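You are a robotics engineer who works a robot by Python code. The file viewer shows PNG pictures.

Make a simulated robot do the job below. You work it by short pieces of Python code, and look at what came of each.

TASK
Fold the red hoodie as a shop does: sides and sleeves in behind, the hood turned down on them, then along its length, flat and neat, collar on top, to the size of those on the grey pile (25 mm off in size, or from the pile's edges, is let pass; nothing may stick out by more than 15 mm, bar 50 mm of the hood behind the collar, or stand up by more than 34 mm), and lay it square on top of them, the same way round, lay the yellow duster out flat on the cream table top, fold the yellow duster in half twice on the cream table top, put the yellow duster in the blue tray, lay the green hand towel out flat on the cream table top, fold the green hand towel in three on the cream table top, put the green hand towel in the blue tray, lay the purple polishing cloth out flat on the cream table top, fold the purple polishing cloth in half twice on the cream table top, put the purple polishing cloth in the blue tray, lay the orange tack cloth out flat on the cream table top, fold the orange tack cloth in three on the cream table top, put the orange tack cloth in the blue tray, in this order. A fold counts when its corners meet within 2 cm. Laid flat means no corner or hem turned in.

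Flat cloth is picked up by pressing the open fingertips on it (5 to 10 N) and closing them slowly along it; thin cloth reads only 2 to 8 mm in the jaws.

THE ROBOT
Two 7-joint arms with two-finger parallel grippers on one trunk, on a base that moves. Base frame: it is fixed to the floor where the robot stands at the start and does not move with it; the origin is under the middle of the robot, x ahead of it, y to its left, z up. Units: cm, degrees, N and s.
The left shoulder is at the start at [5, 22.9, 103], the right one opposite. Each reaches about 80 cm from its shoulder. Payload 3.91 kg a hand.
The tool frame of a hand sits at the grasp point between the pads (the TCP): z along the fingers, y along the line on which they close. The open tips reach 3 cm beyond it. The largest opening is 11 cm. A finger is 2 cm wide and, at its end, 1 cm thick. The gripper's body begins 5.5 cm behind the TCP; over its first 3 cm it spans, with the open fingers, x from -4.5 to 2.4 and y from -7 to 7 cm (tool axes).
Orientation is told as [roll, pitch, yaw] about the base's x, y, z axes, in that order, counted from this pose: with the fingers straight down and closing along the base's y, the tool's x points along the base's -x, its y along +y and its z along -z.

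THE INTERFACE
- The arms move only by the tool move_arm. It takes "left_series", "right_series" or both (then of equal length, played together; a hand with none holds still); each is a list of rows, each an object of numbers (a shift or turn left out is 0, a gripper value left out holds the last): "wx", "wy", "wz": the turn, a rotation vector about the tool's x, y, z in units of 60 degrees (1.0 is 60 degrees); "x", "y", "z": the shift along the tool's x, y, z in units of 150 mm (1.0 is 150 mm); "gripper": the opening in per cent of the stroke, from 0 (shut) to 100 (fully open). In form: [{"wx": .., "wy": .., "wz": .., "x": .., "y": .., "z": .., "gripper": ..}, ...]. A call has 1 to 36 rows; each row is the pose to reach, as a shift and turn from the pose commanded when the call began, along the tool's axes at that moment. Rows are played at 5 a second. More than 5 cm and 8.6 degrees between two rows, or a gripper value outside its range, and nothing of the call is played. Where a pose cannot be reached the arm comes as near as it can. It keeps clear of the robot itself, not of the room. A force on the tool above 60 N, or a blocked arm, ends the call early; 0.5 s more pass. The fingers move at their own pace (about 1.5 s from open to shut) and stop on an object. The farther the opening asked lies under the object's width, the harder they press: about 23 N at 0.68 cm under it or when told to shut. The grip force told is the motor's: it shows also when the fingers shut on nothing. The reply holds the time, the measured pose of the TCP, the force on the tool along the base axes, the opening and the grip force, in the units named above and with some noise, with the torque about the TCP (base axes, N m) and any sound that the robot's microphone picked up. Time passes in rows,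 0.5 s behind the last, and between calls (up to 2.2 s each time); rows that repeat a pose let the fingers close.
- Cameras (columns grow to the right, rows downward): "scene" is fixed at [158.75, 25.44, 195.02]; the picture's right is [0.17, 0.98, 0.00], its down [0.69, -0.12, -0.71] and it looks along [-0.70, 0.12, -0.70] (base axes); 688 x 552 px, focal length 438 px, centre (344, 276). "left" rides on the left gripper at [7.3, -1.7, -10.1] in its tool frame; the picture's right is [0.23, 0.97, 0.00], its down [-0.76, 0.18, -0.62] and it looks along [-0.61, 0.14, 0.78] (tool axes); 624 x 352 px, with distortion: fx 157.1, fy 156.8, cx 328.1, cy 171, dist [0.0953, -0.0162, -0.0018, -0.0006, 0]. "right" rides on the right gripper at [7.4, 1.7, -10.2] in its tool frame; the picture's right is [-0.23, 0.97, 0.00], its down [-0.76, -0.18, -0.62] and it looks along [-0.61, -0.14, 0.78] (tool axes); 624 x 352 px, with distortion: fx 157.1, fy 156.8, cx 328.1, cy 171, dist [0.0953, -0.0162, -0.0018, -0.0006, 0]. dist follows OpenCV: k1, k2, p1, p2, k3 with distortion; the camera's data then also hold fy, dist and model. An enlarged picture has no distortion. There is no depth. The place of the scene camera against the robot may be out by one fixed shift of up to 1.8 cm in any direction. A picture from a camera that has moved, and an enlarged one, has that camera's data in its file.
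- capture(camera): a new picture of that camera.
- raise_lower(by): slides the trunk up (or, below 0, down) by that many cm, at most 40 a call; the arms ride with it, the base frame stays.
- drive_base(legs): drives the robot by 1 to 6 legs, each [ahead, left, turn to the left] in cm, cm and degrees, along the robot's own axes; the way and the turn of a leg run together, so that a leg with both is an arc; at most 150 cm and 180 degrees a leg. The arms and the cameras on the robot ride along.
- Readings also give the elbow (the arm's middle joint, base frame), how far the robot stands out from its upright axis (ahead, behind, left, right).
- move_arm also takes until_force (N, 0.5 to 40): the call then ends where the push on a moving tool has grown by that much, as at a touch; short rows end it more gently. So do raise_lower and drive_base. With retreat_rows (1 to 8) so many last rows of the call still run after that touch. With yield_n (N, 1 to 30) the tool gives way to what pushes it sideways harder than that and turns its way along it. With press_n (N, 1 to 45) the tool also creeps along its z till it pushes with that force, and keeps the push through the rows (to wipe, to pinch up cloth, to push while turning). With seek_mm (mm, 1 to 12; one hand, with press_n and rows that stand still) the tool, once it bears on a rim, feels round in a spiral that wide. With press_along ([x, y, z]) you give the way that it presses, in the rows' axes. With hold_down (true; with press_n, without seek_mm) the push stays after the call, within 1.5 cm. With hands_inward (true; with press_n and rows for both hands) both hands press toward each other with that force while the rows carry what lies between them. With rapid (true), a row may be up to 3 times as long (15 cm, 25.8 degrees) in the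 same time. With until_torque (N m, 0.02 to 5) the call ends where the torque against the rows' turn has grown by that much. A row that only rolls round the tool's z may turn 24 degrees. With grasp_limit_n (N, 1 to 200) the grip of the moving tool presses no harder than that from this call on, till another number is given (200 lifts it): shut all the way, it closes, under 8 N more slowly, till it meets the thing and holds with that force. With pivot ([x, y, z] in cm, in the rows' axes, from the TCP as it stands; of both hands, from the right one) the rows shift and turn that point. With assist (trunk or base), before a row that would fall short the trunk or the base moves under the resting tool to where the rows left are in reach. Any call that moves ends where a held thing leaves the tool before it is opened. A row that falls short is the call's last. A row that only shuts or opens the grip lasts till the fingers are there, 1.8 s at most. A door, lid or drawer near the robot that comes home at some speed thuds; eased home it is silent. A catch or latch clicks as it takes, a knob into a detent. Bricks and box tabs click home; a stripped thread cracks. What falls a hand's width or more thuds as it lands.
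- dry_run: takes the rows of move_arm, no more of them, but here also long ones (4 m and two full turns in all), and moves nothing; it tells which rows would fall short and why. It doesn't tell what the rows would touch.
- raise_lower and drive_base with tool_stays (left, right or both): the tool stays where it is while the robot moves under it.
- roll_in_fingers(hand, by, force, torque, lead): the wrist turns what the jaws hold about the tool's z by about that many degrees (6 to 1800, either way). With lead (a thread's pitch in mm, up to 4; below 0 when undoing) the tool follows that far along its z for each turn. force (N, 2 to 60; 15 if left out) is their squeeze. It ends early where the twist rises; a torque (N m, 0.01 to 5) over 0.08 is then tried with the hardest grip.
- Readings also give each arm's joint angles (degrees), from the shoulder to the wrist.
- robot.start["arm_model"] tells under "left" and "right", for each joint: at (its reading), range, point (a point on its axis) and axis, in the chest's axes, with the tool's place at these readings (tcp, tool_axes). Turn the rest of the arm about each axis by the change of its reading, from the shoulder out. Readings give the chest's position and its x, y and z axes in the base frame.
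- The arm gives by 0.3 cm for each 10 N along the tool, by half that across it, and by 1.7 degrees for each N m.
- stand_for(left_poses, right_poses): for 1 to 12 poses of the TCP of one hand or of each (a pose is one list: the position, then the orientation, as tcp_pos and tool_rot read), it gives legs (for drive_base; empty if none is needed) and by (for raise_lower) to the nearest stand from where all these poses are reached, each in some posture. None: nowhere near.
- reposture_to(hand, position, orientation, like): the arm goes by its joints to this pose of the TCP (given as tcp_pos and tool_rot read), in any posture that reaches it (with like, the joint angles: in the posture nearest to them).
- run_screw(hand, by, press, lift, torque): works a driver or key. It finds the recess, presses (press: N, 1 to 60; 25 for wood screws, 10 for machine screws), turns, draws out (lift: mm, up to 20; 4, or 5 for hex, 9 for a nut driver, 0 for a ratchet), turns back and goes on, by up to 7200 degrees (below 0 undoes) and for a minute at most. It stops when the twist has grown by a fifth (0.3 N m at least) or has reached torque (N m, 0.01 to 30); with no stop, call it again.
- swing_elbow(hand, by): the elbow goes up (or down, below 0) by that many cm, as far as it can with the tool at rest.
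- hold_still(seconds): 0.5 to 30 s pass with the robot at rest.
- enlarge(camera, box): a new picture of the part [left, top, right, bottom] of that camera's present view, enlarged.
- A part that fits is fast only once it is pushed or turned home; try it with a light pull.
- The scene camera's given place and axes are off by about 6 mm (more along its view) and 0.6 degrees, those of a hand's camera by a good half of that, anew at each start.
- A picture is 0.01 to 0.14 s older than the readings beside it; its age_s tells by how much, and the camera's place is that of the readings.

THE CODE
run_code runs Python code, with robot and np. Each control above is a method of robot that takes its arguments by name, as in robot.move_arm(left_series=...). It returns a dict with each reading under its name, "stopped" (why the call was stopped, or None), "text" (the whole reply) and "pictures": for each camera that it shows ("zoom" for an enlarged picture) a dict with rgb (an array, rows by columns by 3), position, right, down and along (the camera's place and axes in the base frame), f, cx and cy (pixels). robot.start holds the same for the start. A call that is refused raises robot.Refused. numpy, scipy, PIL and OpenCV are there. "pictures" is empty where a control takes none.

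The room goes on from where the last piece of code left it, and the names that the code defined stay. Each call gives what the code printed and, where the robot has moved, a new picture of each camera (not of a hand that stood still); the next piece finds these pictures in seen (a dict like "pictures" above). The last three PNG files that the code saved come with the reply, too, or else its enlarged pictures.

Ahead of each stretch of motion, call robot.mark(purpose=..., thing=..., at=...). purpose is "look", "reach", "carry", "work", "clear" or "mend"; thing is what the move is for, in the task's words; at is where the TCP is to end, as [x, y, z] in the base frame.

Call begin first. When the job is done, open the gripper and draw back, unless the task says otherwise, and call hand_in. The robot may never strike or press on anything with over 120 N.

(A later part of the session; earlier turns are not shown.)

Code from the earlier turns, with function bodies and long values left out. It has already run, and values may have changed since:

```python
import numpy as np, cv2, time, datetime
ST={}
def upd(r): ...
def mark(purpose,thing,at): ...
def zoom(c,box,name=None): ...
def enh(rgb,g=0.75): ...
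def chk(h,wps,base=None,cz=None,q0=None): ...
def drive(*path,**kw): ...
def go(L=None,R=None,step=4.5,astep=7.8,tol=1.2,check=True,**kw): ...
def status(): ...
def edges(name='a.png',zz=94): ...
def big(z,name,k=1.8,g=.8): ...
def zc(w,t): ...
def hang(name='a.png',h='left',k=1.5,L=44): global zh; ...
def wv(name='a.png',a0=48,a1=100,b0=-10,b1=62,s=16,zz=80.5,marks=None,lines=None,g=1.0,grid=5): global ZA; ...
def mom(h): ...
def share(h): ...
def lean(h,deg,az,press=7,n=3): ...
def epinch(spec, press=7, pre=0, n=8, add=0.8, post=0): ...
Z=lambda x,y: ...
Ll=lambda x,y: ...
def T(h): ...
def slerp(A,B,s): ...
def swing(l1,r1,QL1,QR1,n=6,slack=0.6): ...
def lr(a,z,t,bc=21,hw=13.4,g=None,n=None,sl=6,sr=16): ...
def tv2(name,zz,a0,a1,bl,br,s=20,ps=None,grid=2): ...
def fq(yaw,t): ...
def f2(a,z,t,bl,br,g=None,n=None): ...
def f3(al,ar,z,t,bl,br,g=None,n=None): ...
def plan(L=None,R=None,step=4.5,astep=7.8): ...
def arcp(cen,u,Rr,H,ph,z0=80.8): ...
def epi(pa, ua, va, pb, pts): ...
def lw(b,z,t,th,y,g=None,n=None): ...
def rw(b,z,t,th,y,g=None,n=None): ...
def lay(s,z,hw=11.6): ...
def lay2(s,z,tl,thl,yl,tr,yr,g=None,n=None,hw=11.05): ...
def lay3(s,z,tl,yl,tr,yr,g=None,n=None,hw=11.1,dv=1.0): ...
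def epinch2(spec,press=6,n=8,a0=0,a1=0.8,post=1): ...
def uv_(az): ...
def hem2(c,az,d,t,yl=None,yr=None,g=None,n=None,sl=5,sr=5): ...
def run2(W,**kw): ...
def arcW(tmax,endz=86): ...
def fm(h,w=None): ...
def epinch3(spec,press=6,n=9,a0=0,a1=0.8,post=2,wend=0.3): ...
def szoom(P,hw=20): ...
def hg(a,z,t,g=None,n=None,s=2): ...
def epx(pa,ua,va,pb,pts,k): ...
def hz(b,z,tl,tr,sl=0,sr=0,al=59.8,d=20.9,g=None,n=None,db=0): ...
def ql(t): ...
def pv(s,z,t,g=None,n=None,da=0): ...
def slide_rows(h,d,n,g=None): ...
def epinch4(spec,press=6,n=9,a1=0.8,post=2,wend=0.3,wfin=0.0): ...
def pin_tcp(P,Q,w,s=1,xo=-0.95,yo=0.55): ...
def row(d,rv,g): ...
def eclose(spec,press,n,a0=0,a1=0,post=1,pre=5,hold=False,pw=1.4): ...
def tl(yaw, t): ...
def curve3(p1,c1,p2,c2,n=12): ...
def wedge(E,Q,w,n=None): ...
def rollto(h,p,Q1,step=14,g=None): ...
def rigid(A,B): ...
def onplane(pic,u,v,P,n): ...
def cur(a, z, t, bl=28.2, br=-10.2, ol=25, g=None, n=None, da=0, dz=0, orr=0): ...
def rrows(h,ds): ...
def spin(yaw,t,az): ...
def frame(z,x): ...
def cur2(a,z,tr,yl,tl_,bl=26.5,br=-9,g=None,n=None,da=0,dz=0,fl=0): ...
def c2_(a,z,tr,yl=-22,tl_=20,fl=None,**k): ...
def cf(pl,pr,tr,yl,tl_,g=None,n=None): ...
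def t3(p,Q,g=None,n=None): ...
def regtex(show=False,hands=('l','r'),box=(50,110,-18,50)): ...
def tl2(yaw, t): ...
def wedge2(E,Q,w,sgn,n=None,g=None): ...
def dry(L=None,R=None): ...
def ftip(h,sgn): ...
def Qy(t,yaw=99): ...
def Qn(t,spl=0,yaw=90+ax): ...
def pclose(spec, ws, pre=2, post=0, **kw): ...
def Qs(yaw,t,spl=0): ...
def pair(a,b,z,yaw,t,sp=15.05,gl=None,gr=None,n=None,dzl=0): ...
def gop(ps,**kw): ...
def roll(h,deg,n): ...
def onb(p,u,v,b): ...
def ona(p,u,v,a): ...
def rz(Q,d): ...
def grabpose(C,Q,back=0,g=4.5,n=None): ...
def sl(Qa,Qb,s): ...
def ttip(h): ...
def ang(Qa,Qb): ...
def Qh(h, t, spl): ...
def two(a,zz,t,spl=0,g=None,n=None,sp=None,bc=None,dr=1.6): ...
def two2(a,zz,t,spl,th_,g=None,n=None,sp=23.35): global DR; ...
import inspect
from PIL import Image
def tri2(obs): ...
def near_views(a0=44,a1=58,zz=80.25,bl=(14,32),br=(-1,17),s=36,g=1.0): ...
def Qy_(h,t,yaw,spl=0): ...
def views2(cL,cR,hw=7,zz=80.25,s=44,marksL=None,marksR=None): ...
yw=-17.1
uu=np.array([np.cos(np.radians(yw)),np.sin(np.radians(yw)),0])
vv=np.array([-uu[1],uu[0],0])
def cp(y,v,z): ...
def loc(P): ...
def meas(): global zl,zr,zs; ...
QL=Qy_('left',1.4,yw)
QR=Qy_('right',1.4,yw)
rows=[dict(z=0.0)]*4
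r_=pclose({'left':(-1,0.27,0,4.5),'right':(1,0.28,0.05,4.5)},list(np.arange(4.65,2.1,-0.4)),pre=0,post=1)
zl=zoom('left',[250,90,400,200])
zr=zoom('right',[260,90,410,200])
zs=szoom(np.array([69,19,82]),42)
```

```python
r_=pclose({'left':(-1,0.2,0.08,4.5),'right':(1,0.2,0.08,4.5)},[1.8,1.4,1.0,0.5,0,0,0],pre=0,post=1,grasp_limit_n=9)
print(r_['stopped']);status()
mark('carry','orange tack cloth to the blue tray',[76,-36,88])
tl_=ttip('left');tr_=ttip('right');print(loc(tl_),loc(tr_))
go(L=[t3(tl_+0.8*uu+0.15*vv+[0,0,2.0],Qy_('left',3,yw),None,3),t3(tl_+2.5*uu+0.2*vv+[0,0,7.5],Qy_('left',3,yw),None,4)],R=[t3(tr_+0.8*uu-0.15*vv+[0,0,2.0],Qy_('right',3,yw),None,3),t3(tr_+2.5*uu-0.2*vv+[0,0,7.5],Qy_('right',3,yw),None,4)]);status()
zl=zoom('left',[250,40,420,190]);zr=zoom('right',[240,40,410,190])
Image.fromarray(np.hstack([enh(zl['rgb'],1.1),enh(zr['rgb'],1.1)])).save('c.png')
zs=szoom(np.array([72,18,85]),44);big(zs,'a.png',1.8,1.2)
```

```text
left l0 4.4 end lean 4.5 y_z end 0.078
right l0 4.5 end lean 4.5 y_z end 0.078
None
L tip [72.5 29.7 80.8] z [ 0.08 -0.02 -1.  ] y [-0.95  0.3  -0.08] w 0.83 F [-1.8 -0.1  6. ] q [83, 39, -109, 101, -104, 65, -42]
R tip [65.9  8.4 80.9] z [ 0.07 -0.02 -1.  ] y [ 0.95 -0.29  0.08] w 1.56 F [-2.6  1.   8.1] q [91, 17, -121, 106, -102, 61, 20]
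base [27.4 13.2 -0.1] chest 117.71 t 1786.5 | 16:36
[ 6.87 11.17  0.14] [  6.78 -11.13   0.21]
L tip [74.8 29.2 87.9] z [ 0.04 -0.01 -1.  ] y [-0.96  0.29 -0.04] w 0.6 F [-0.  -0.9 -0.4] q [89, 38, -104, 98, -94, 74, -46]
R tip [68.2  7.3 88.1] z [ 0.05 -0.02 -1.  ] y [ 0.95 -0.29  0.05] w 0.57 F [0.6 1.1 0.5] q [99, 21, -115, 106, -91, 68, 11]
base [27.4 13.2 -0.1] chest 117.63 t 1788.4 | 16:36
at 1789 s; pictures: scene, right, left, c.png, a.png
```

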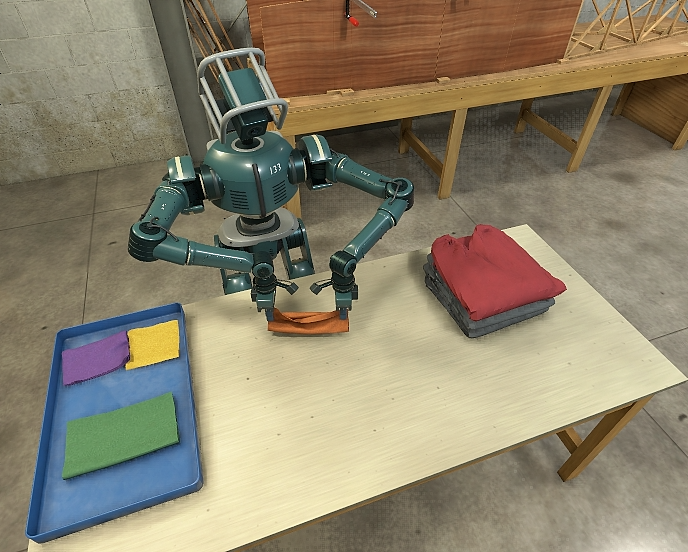

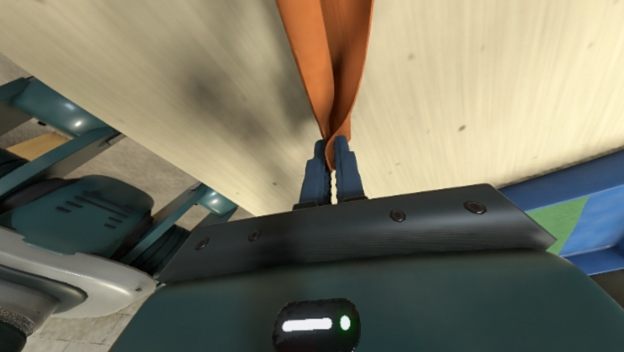

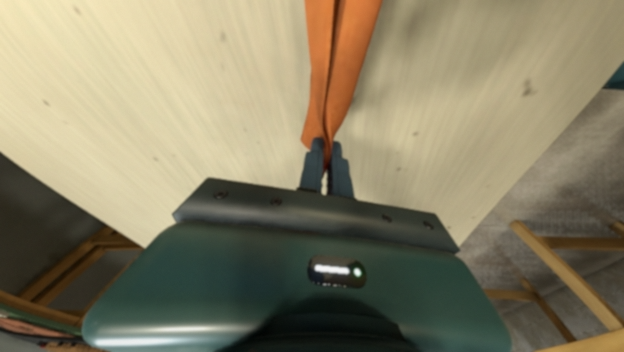

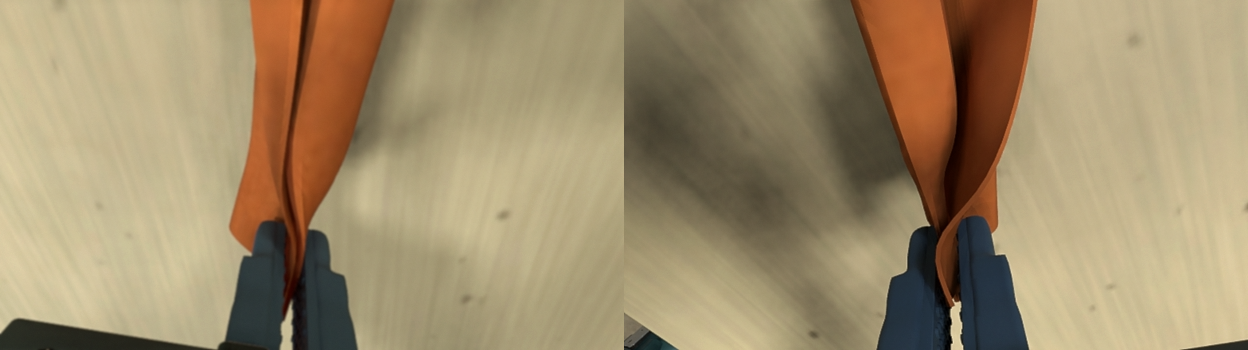

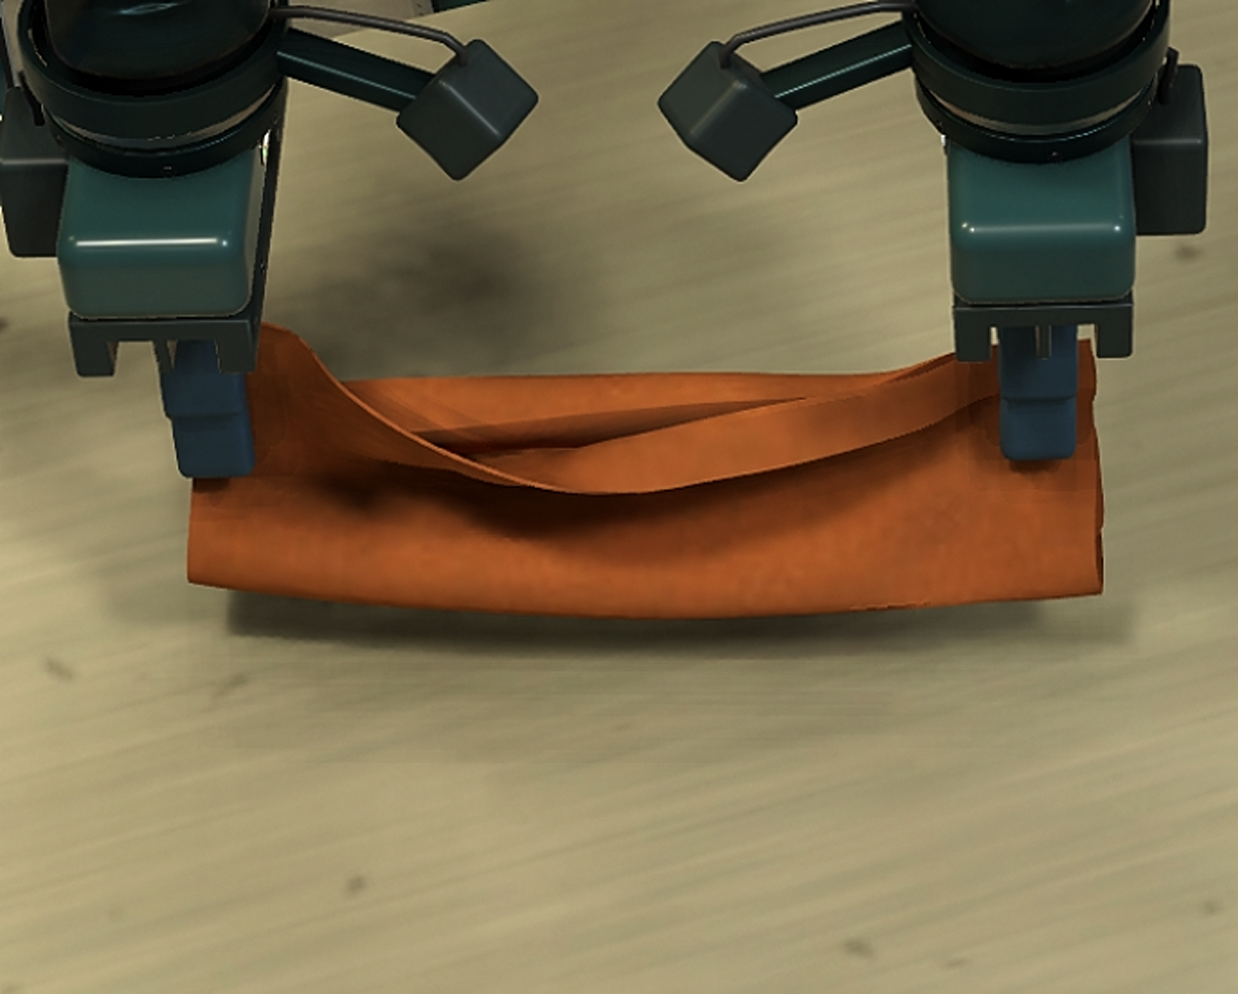

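```python
wv('a.png',48,104,-60,-14,s=18,zz=81.0,grid=2)
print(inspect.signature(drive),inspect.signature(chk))
for h,b_ in(('left',-25.6),('right',-48.4)):
    print(h,chk(h,[t3([a,b_,z_],Qh(h,t,0),None,1) for a,z_,t in((80,92,5),(80,86,5),(76,81.3,3),(72,81.5,0),(69,82,0))],base=[27.6,-25,0]))
```

```text
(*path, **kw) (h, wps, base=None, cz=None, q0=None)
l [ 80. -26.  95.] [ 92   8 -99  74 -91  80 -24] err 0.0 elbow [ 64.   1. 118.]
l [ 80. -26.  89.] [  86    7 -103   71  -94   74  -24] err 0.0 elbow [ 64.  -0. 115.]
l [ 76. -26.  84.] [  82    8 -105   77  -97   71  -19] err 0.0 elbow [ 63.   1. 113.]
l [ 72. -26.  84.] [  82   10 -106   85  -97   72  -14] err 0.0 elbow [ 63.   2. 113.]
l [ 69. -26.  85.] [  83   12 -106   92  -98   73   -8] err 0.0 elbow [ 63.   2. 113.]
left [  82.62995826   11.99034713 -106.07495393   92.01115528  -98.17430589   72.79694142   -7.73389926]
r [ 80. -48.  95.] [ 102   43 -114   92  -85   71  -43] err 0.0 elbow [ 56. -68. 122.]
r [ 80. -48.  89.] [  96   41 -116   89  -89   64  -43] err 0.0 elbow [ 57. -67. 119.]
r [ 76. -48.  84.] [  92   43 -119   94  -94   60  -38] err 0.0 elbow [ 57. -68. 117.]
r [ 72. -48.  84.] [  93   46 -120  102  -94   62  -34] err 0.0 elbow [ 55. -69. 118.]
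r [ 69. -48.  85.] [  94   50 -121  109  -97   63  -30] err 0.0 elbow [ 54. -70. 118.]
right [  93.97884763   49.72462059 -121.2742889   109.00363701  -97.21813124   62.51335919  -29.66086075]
at 1789 s; pictures: a.png
```

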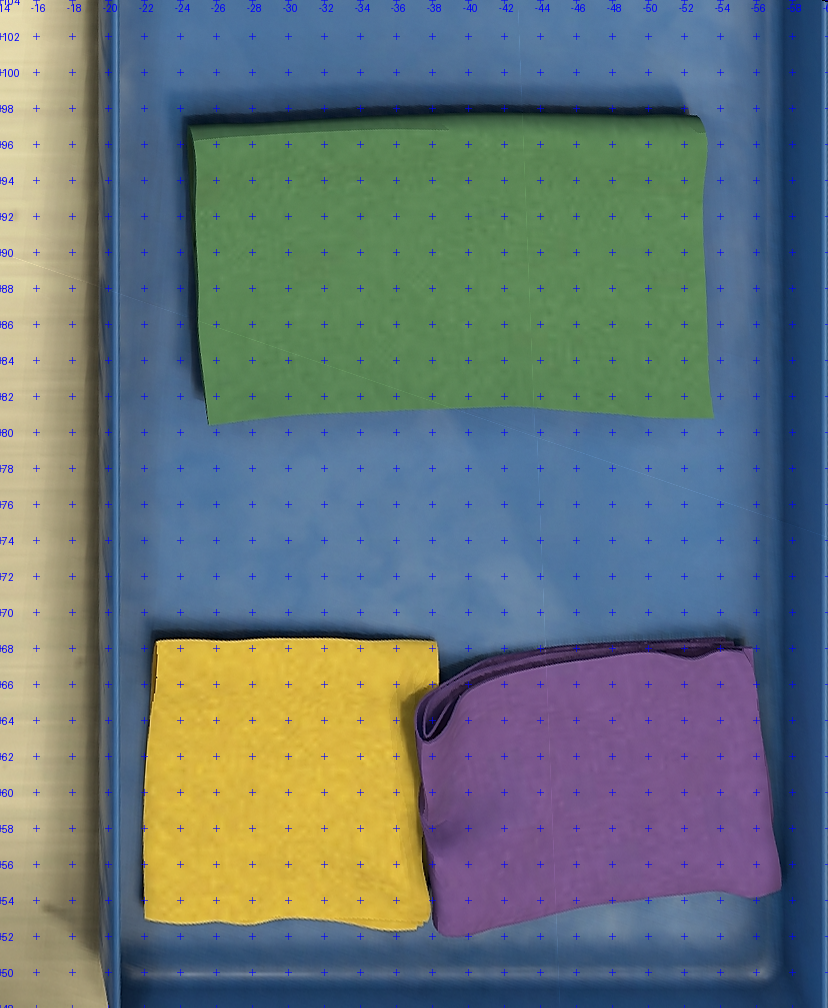

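```python
SP=22.75;DR=np.zeros(3)
def pr2(c,yaw,t,g=None,n=None,sp=22.75):
    v_=np.array([-np.sin(np.radians(yaw)),np.cos(np.radians(yaw)),0]);c=np.array(c,float)
    return t3(c+v_*sp/2,Qy_('left',t,yaw),g,n),t3(c-v_*sp/2,Qy_('right',t,yaw),g,n)
ps=[pr2([73,15,91.5],-13,3,None,3),pr2([76.5,5,93.5],-4,4,None,4),pr2([79,-3.1,93.5],0,5,None,4)]
print(dry([p[0] for p in ps],[p[1] for p in ps]));gop(ps)
drive([27.5,-22,0]);status()
wv('a.png',56,100,-60,-16,s=20,zz=81.0,grid=2)
zs=szoom(np.array([79,-38,88]),44);big(zs,'b.png',1.8,1.2)
near_views(64,90,81.0,(-36,-16),(-60,-40),s=26)
```

```text
every row is in reach
L tip [ 79.4 -27.6  94.1] z [ 0.09  0.   -1.  ] y [-1.   -0.01 -0.09] w 0.59 F [ 0.6 -0.9  0. ] q [94, 2, -100, 68, -88, 80, -23]
R tip [ 79.3 -50.5  93.8] z [ 0.09 -0.   -1.  ] y [ 1.   -0.    0.09] w 0.56 F [-1.5  0.6 -0.3] q [104, 49, -115, 93, -85, 72, -48]
base [ 28.  -22.7   0.4] chest 117.55 t 1795.3 | 16:37
at 1795 s; pictures: scene, right, left, a.png, b.png, c.png
```

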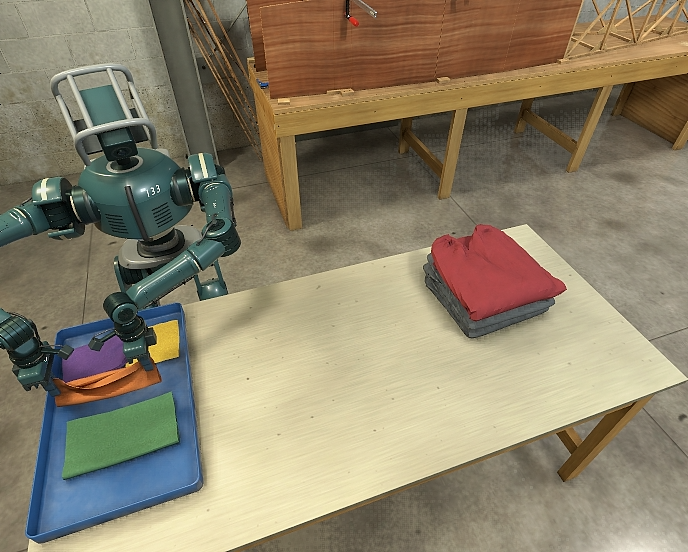

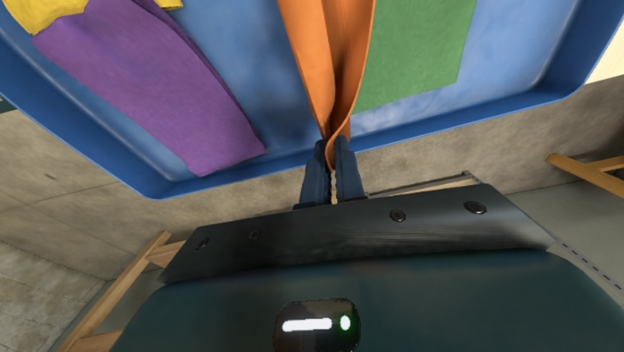

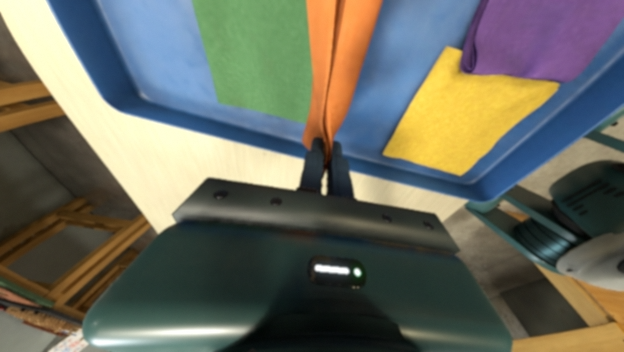

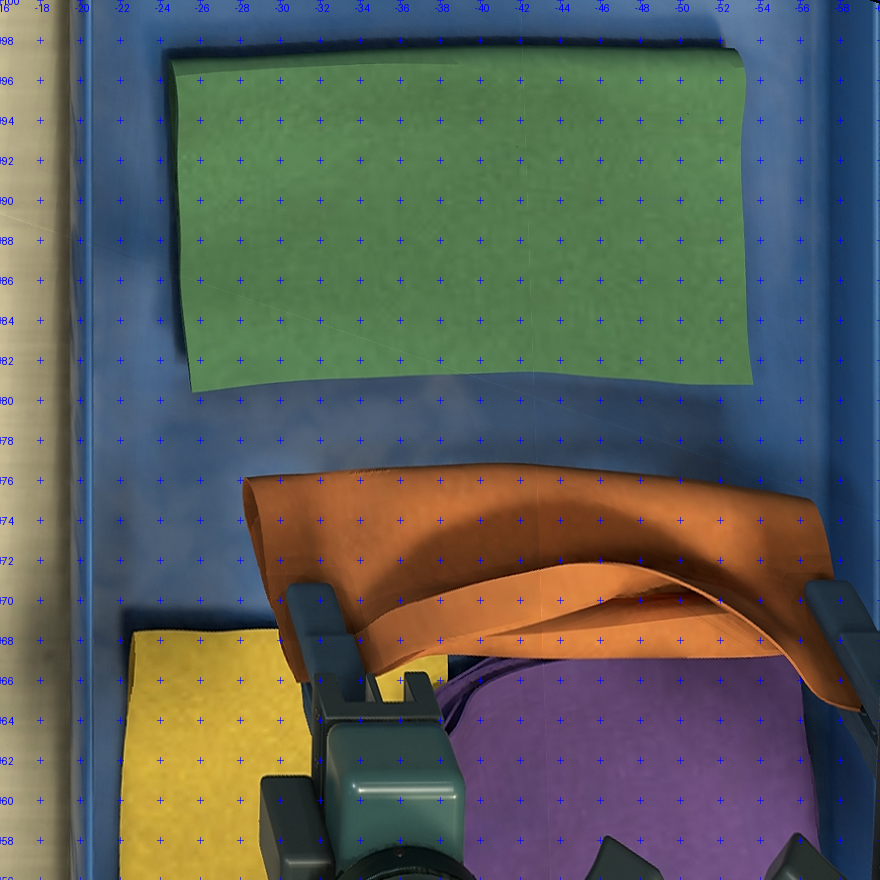

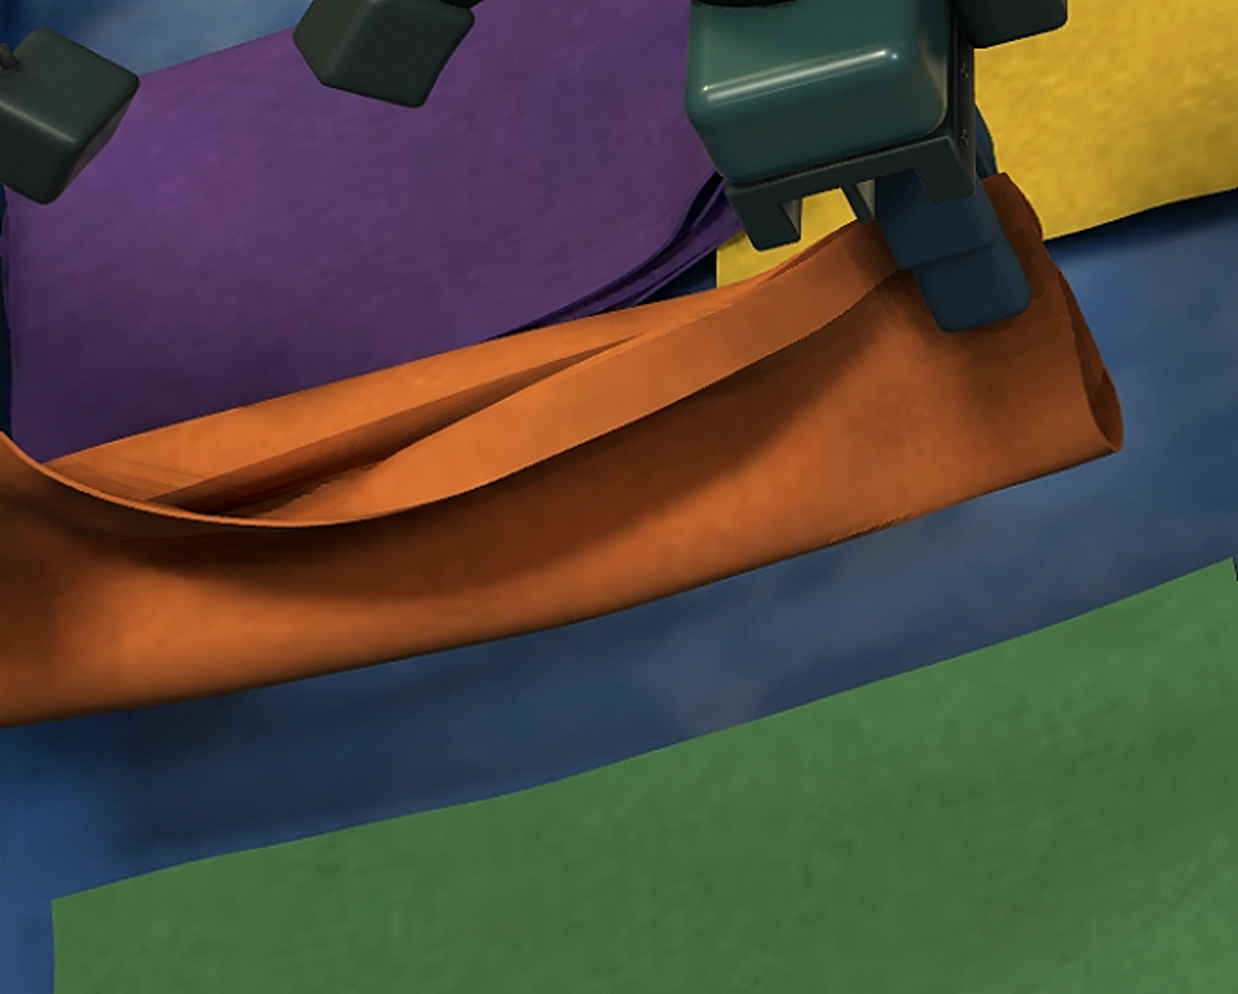

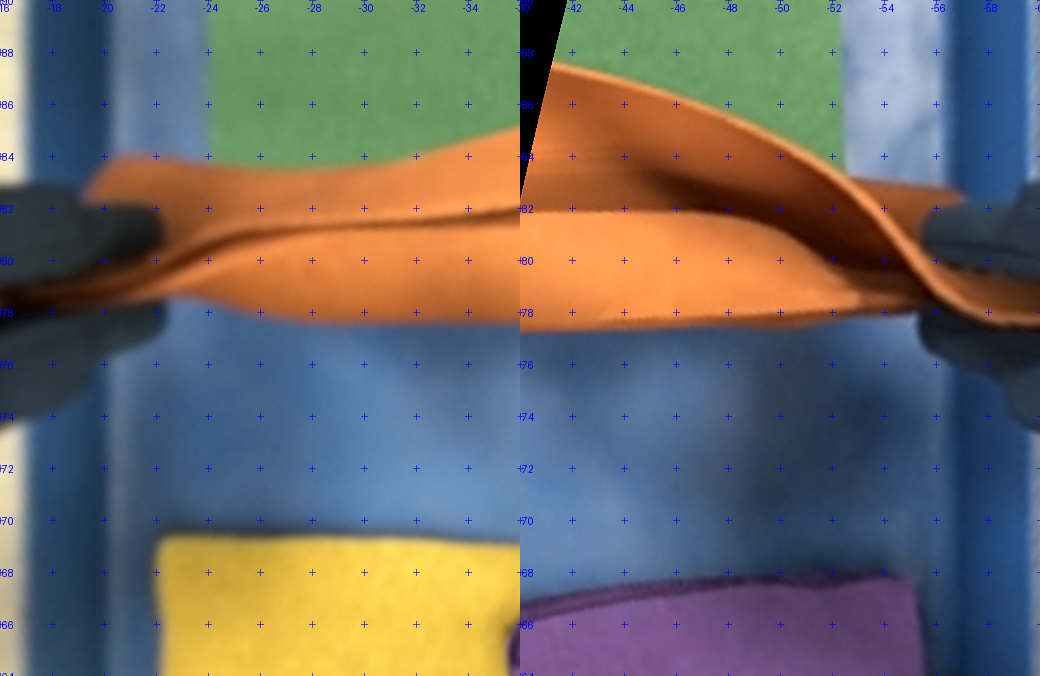

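```python
mark('carry','orange tack cloth into the blue tray',[77,-38.4,84.4])
ps=[pr2([79.0,-38.4,87],0,5,None,3),pr2([78.8,-38.4,84.6],0,5,None,2),pr2([77.8,-38.4,82.8],0,4,None,2),pr2([77.0,-38.4,81.5],0,3,None,3)]
gop(ps);status()
zs=szoom(np.array([77,-38,83]),44);big(zs,'b.png',1.8,1.2)
near_views(64,90,81.0,(-38,-18),(-58,-38),s=26)
```

```text
L tip [ 76.9 -27.1  82.1] z [ 0.05 -0.   -1.  ] y [-1.   -0.   -0.05] w 0.59 F [ 0.1 -0.7  0.8] q [82, 1, -106, 68, -94, 71, -22]
R tip [ 77.1 -49.6  82.3] z [ 0.06  0.   -1.  ] y [ 1.   -0.    0.06] w 0.57 F [-0.4 -0.1  5.1] q [92, 46, -119, 92, -92, 60, -44]
base [ 28.  -22.7   0.4] chest 117.57 t 1797.7 | 16:38
at 1798 s; pictures: scene, right, left, b.png, c.png
```

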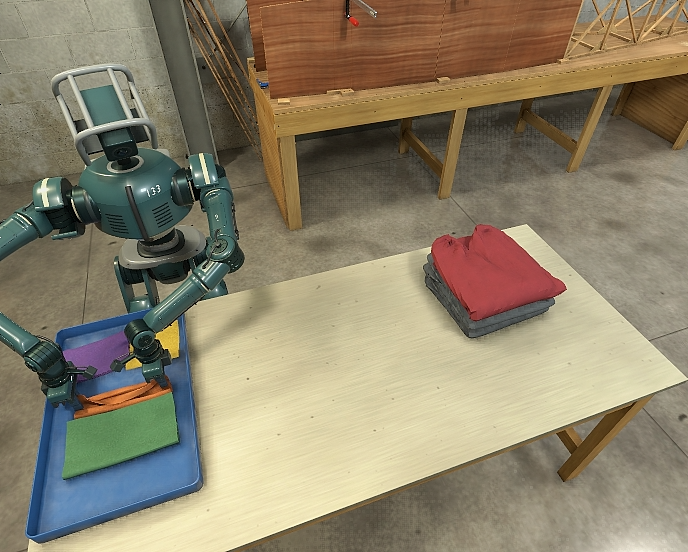

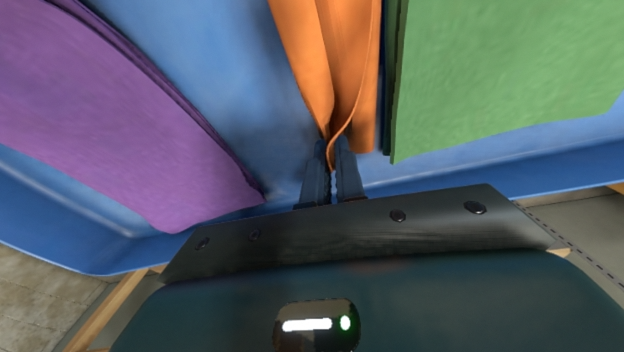

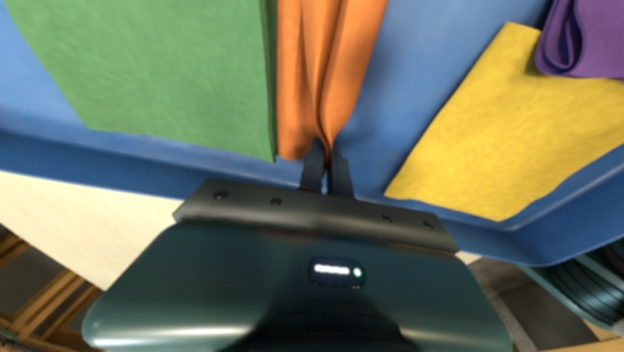

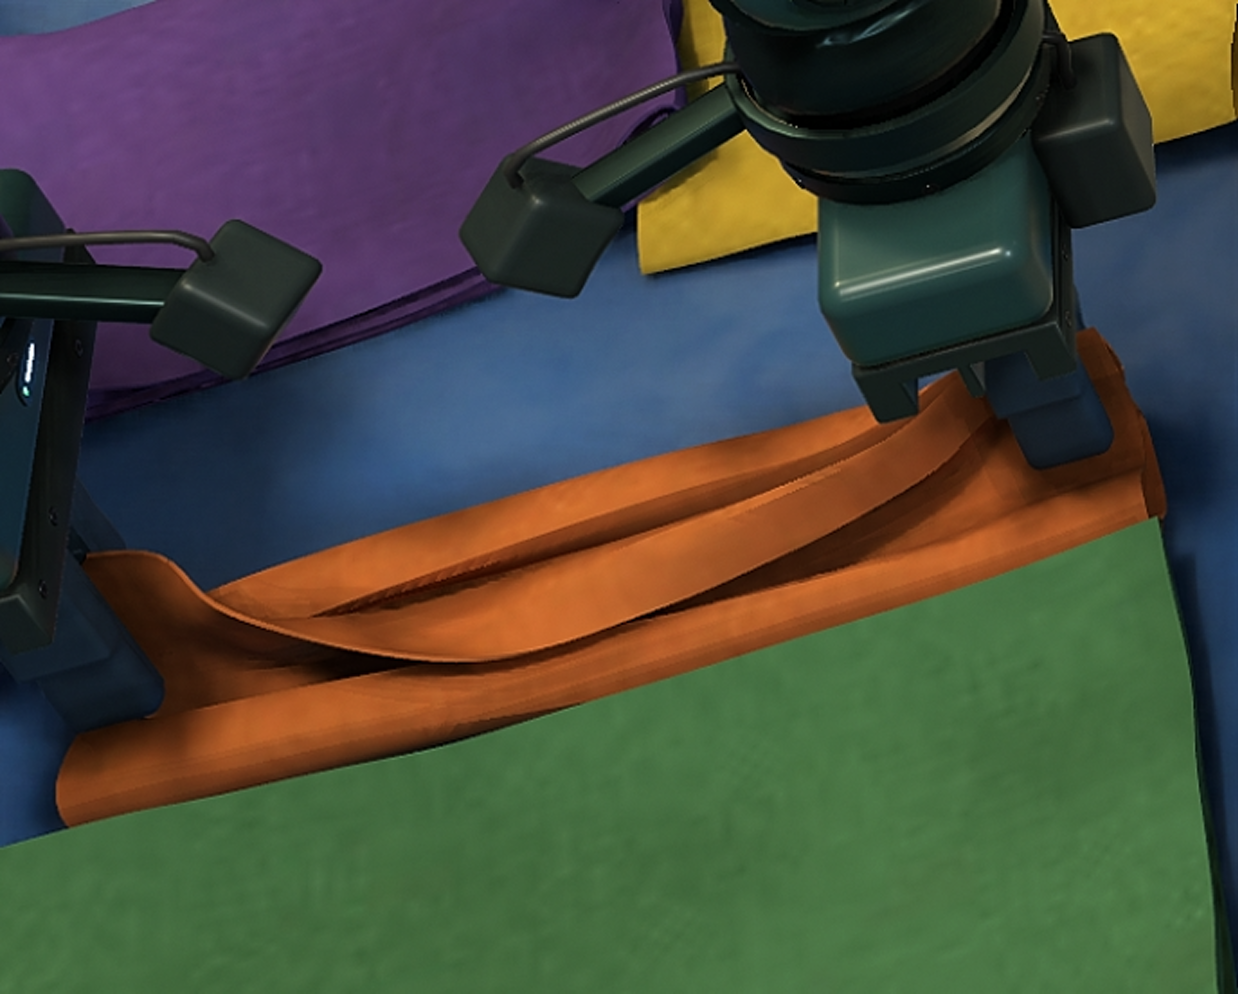

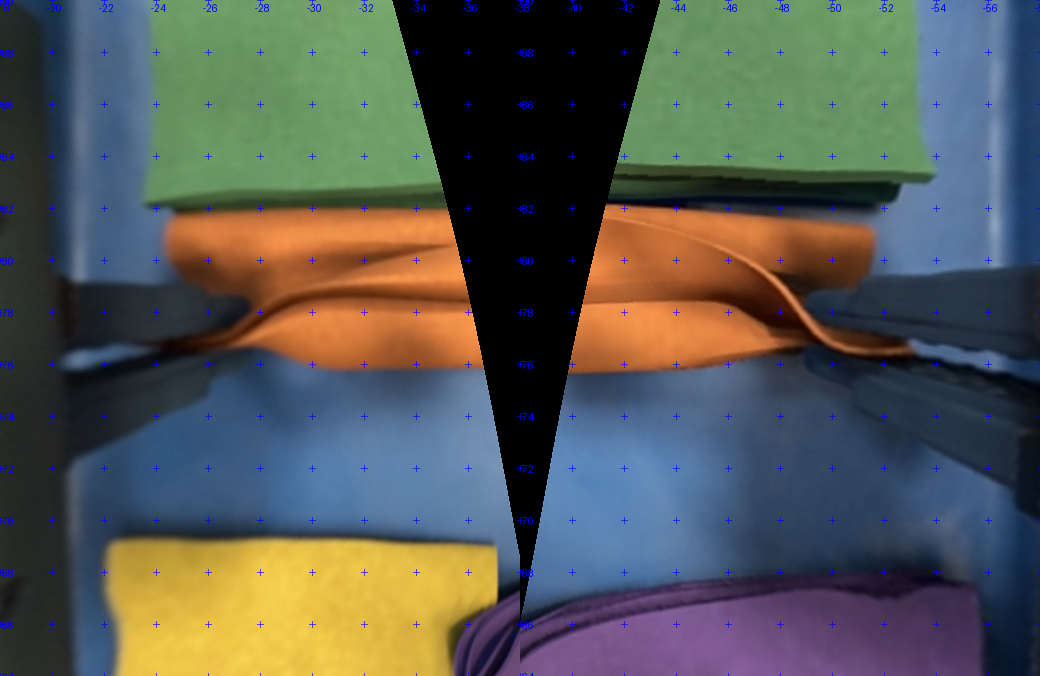

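```python
mark('clear','orange tack cloth in the blue tray',[73.5,-38.4,85.5])
EL=ftip('left',-1);ER=ftip('right',1);print(EL,ER)
go(L=[wedge2(EL,Qh('left',0,0),2.0,1,3),wedge2(EL,Qh('left',-12,0),8.0,1,7)],R=[wedge2(ER,Qh('right',0,0),2.0,-1,3),wedge2(ER,Qh('right',-12,0),8.0,-1,7)],grasp_limit_n=200);status()
zs=szoom(np.array([76,-38,83]),44);big(zs,'b.png',1.8,1.2)
near_views(64,86,81.3,(-38,-18),(-58,-38),s=30)
```

```text
[ 77.22330753 -27.06063423  81.56877139] [ 77.44835161 -49.55235601  81.77218737]
L tip [ 73.5 -26.8  82.9] z [-0.2   0.   -0.98] y [-0.98  0.    0.2 ] w 8.04 F [-0.3  0.3  0. ] q [80, 0, -102, 62, -83, 81, -29]
R tip [ 73.5 -49.5  82.9] z [-0.21  0.   -0.98] y [ 0.98  0.   -0.21] w 8.05 F [-0.2 -0.1 -0.6] q [91, 44, -117, 86, -78, 73, -52]
base [ 28.  -22.7   0.4] chest 117.57 t 1800.1 | 16:38
at 1800 s; pictures: scene, right, left, b.png, c.png
```

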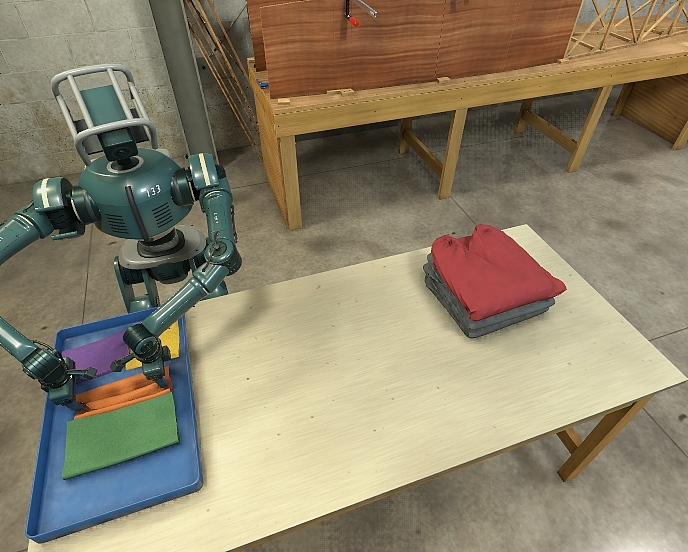

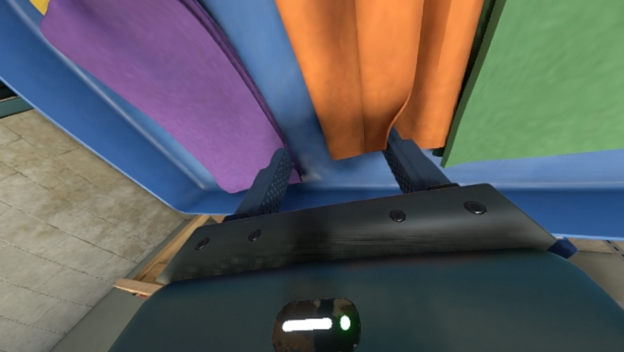

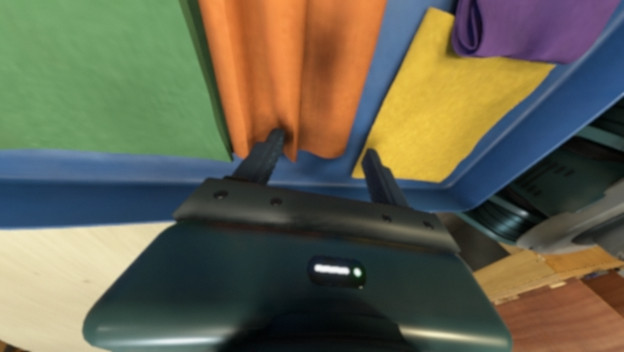

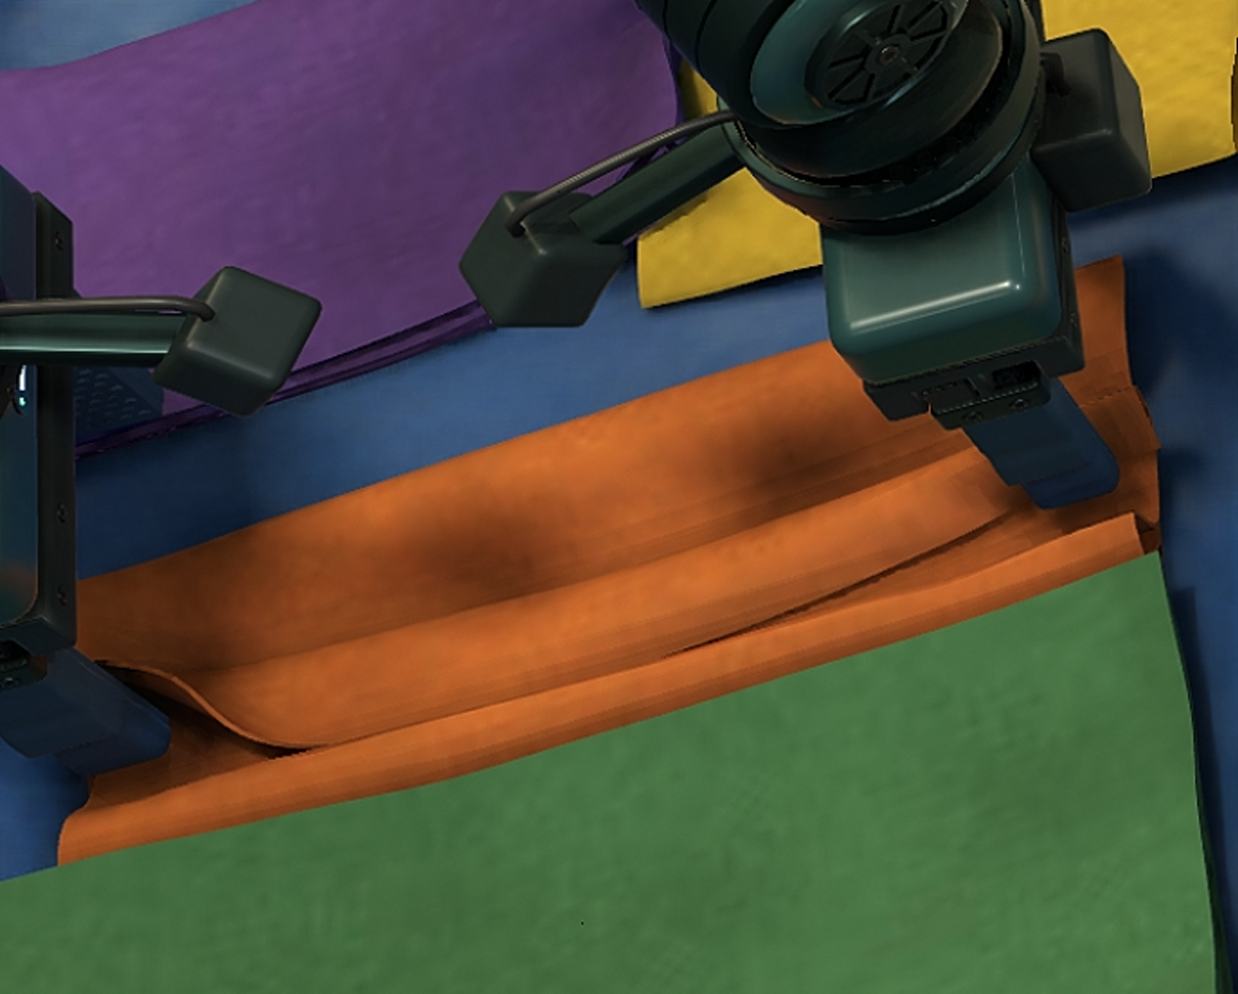

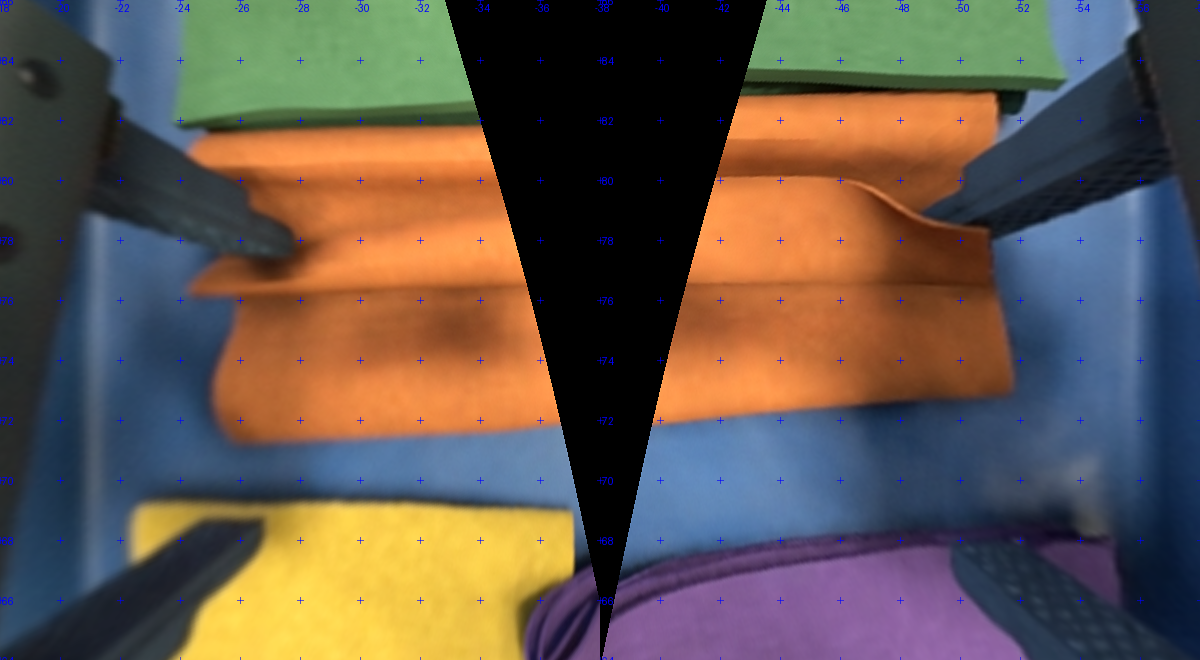

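```python
mark('mend','orange tack cloth: turn the top flap forward',[70,-38.3,86])
EL=ftip('left',-1);ER=ftip('right',1);QL=Qh('left',-12,0);QR=Qh('right',-12,0)
go(L=[wedge2([75.8,EL[1],82.3],QL,8.0,1,3),wedge2([73.6,EL[1],82.4],QL,8.0,1,4)],R=[wedge2([76.2,ER[1],82.3],QR,8.0,-1,3),wedge2([74.2,ER[1],82.2],QR,8.0,-1,4)]);status()
zs=szoom(np.array([76,-38,83]),44);big(zs,'b.png',1.8,1.2)
near_views(64,86,81.3,(-38,-18),(-58,-38),s=30)
```

```text
L tip [ 69.8 -26.9  83.6] z [-0.2   0.   -0.98] y [-0.98 -0.    0.2 ] w 8.04 F [ 0.4  1.1 -0.7] q [81, 4, -102, 74, -84, 80, -21]
R tip [ 70.4 -49.6  83.5] z [-0.21 -0.   -0.98] y [ 0.98 -0.   -0.21] w 8.05 F [-0.2 -0.6 -0.1] q [93, 48, -118, 95, -81, 73, -47]
base [ 28.  -22.7   0.4] chest 117.56 t 1802.0 | 16:39
at 1802 s; pictures: scene, right, left, b.png, c.png
```

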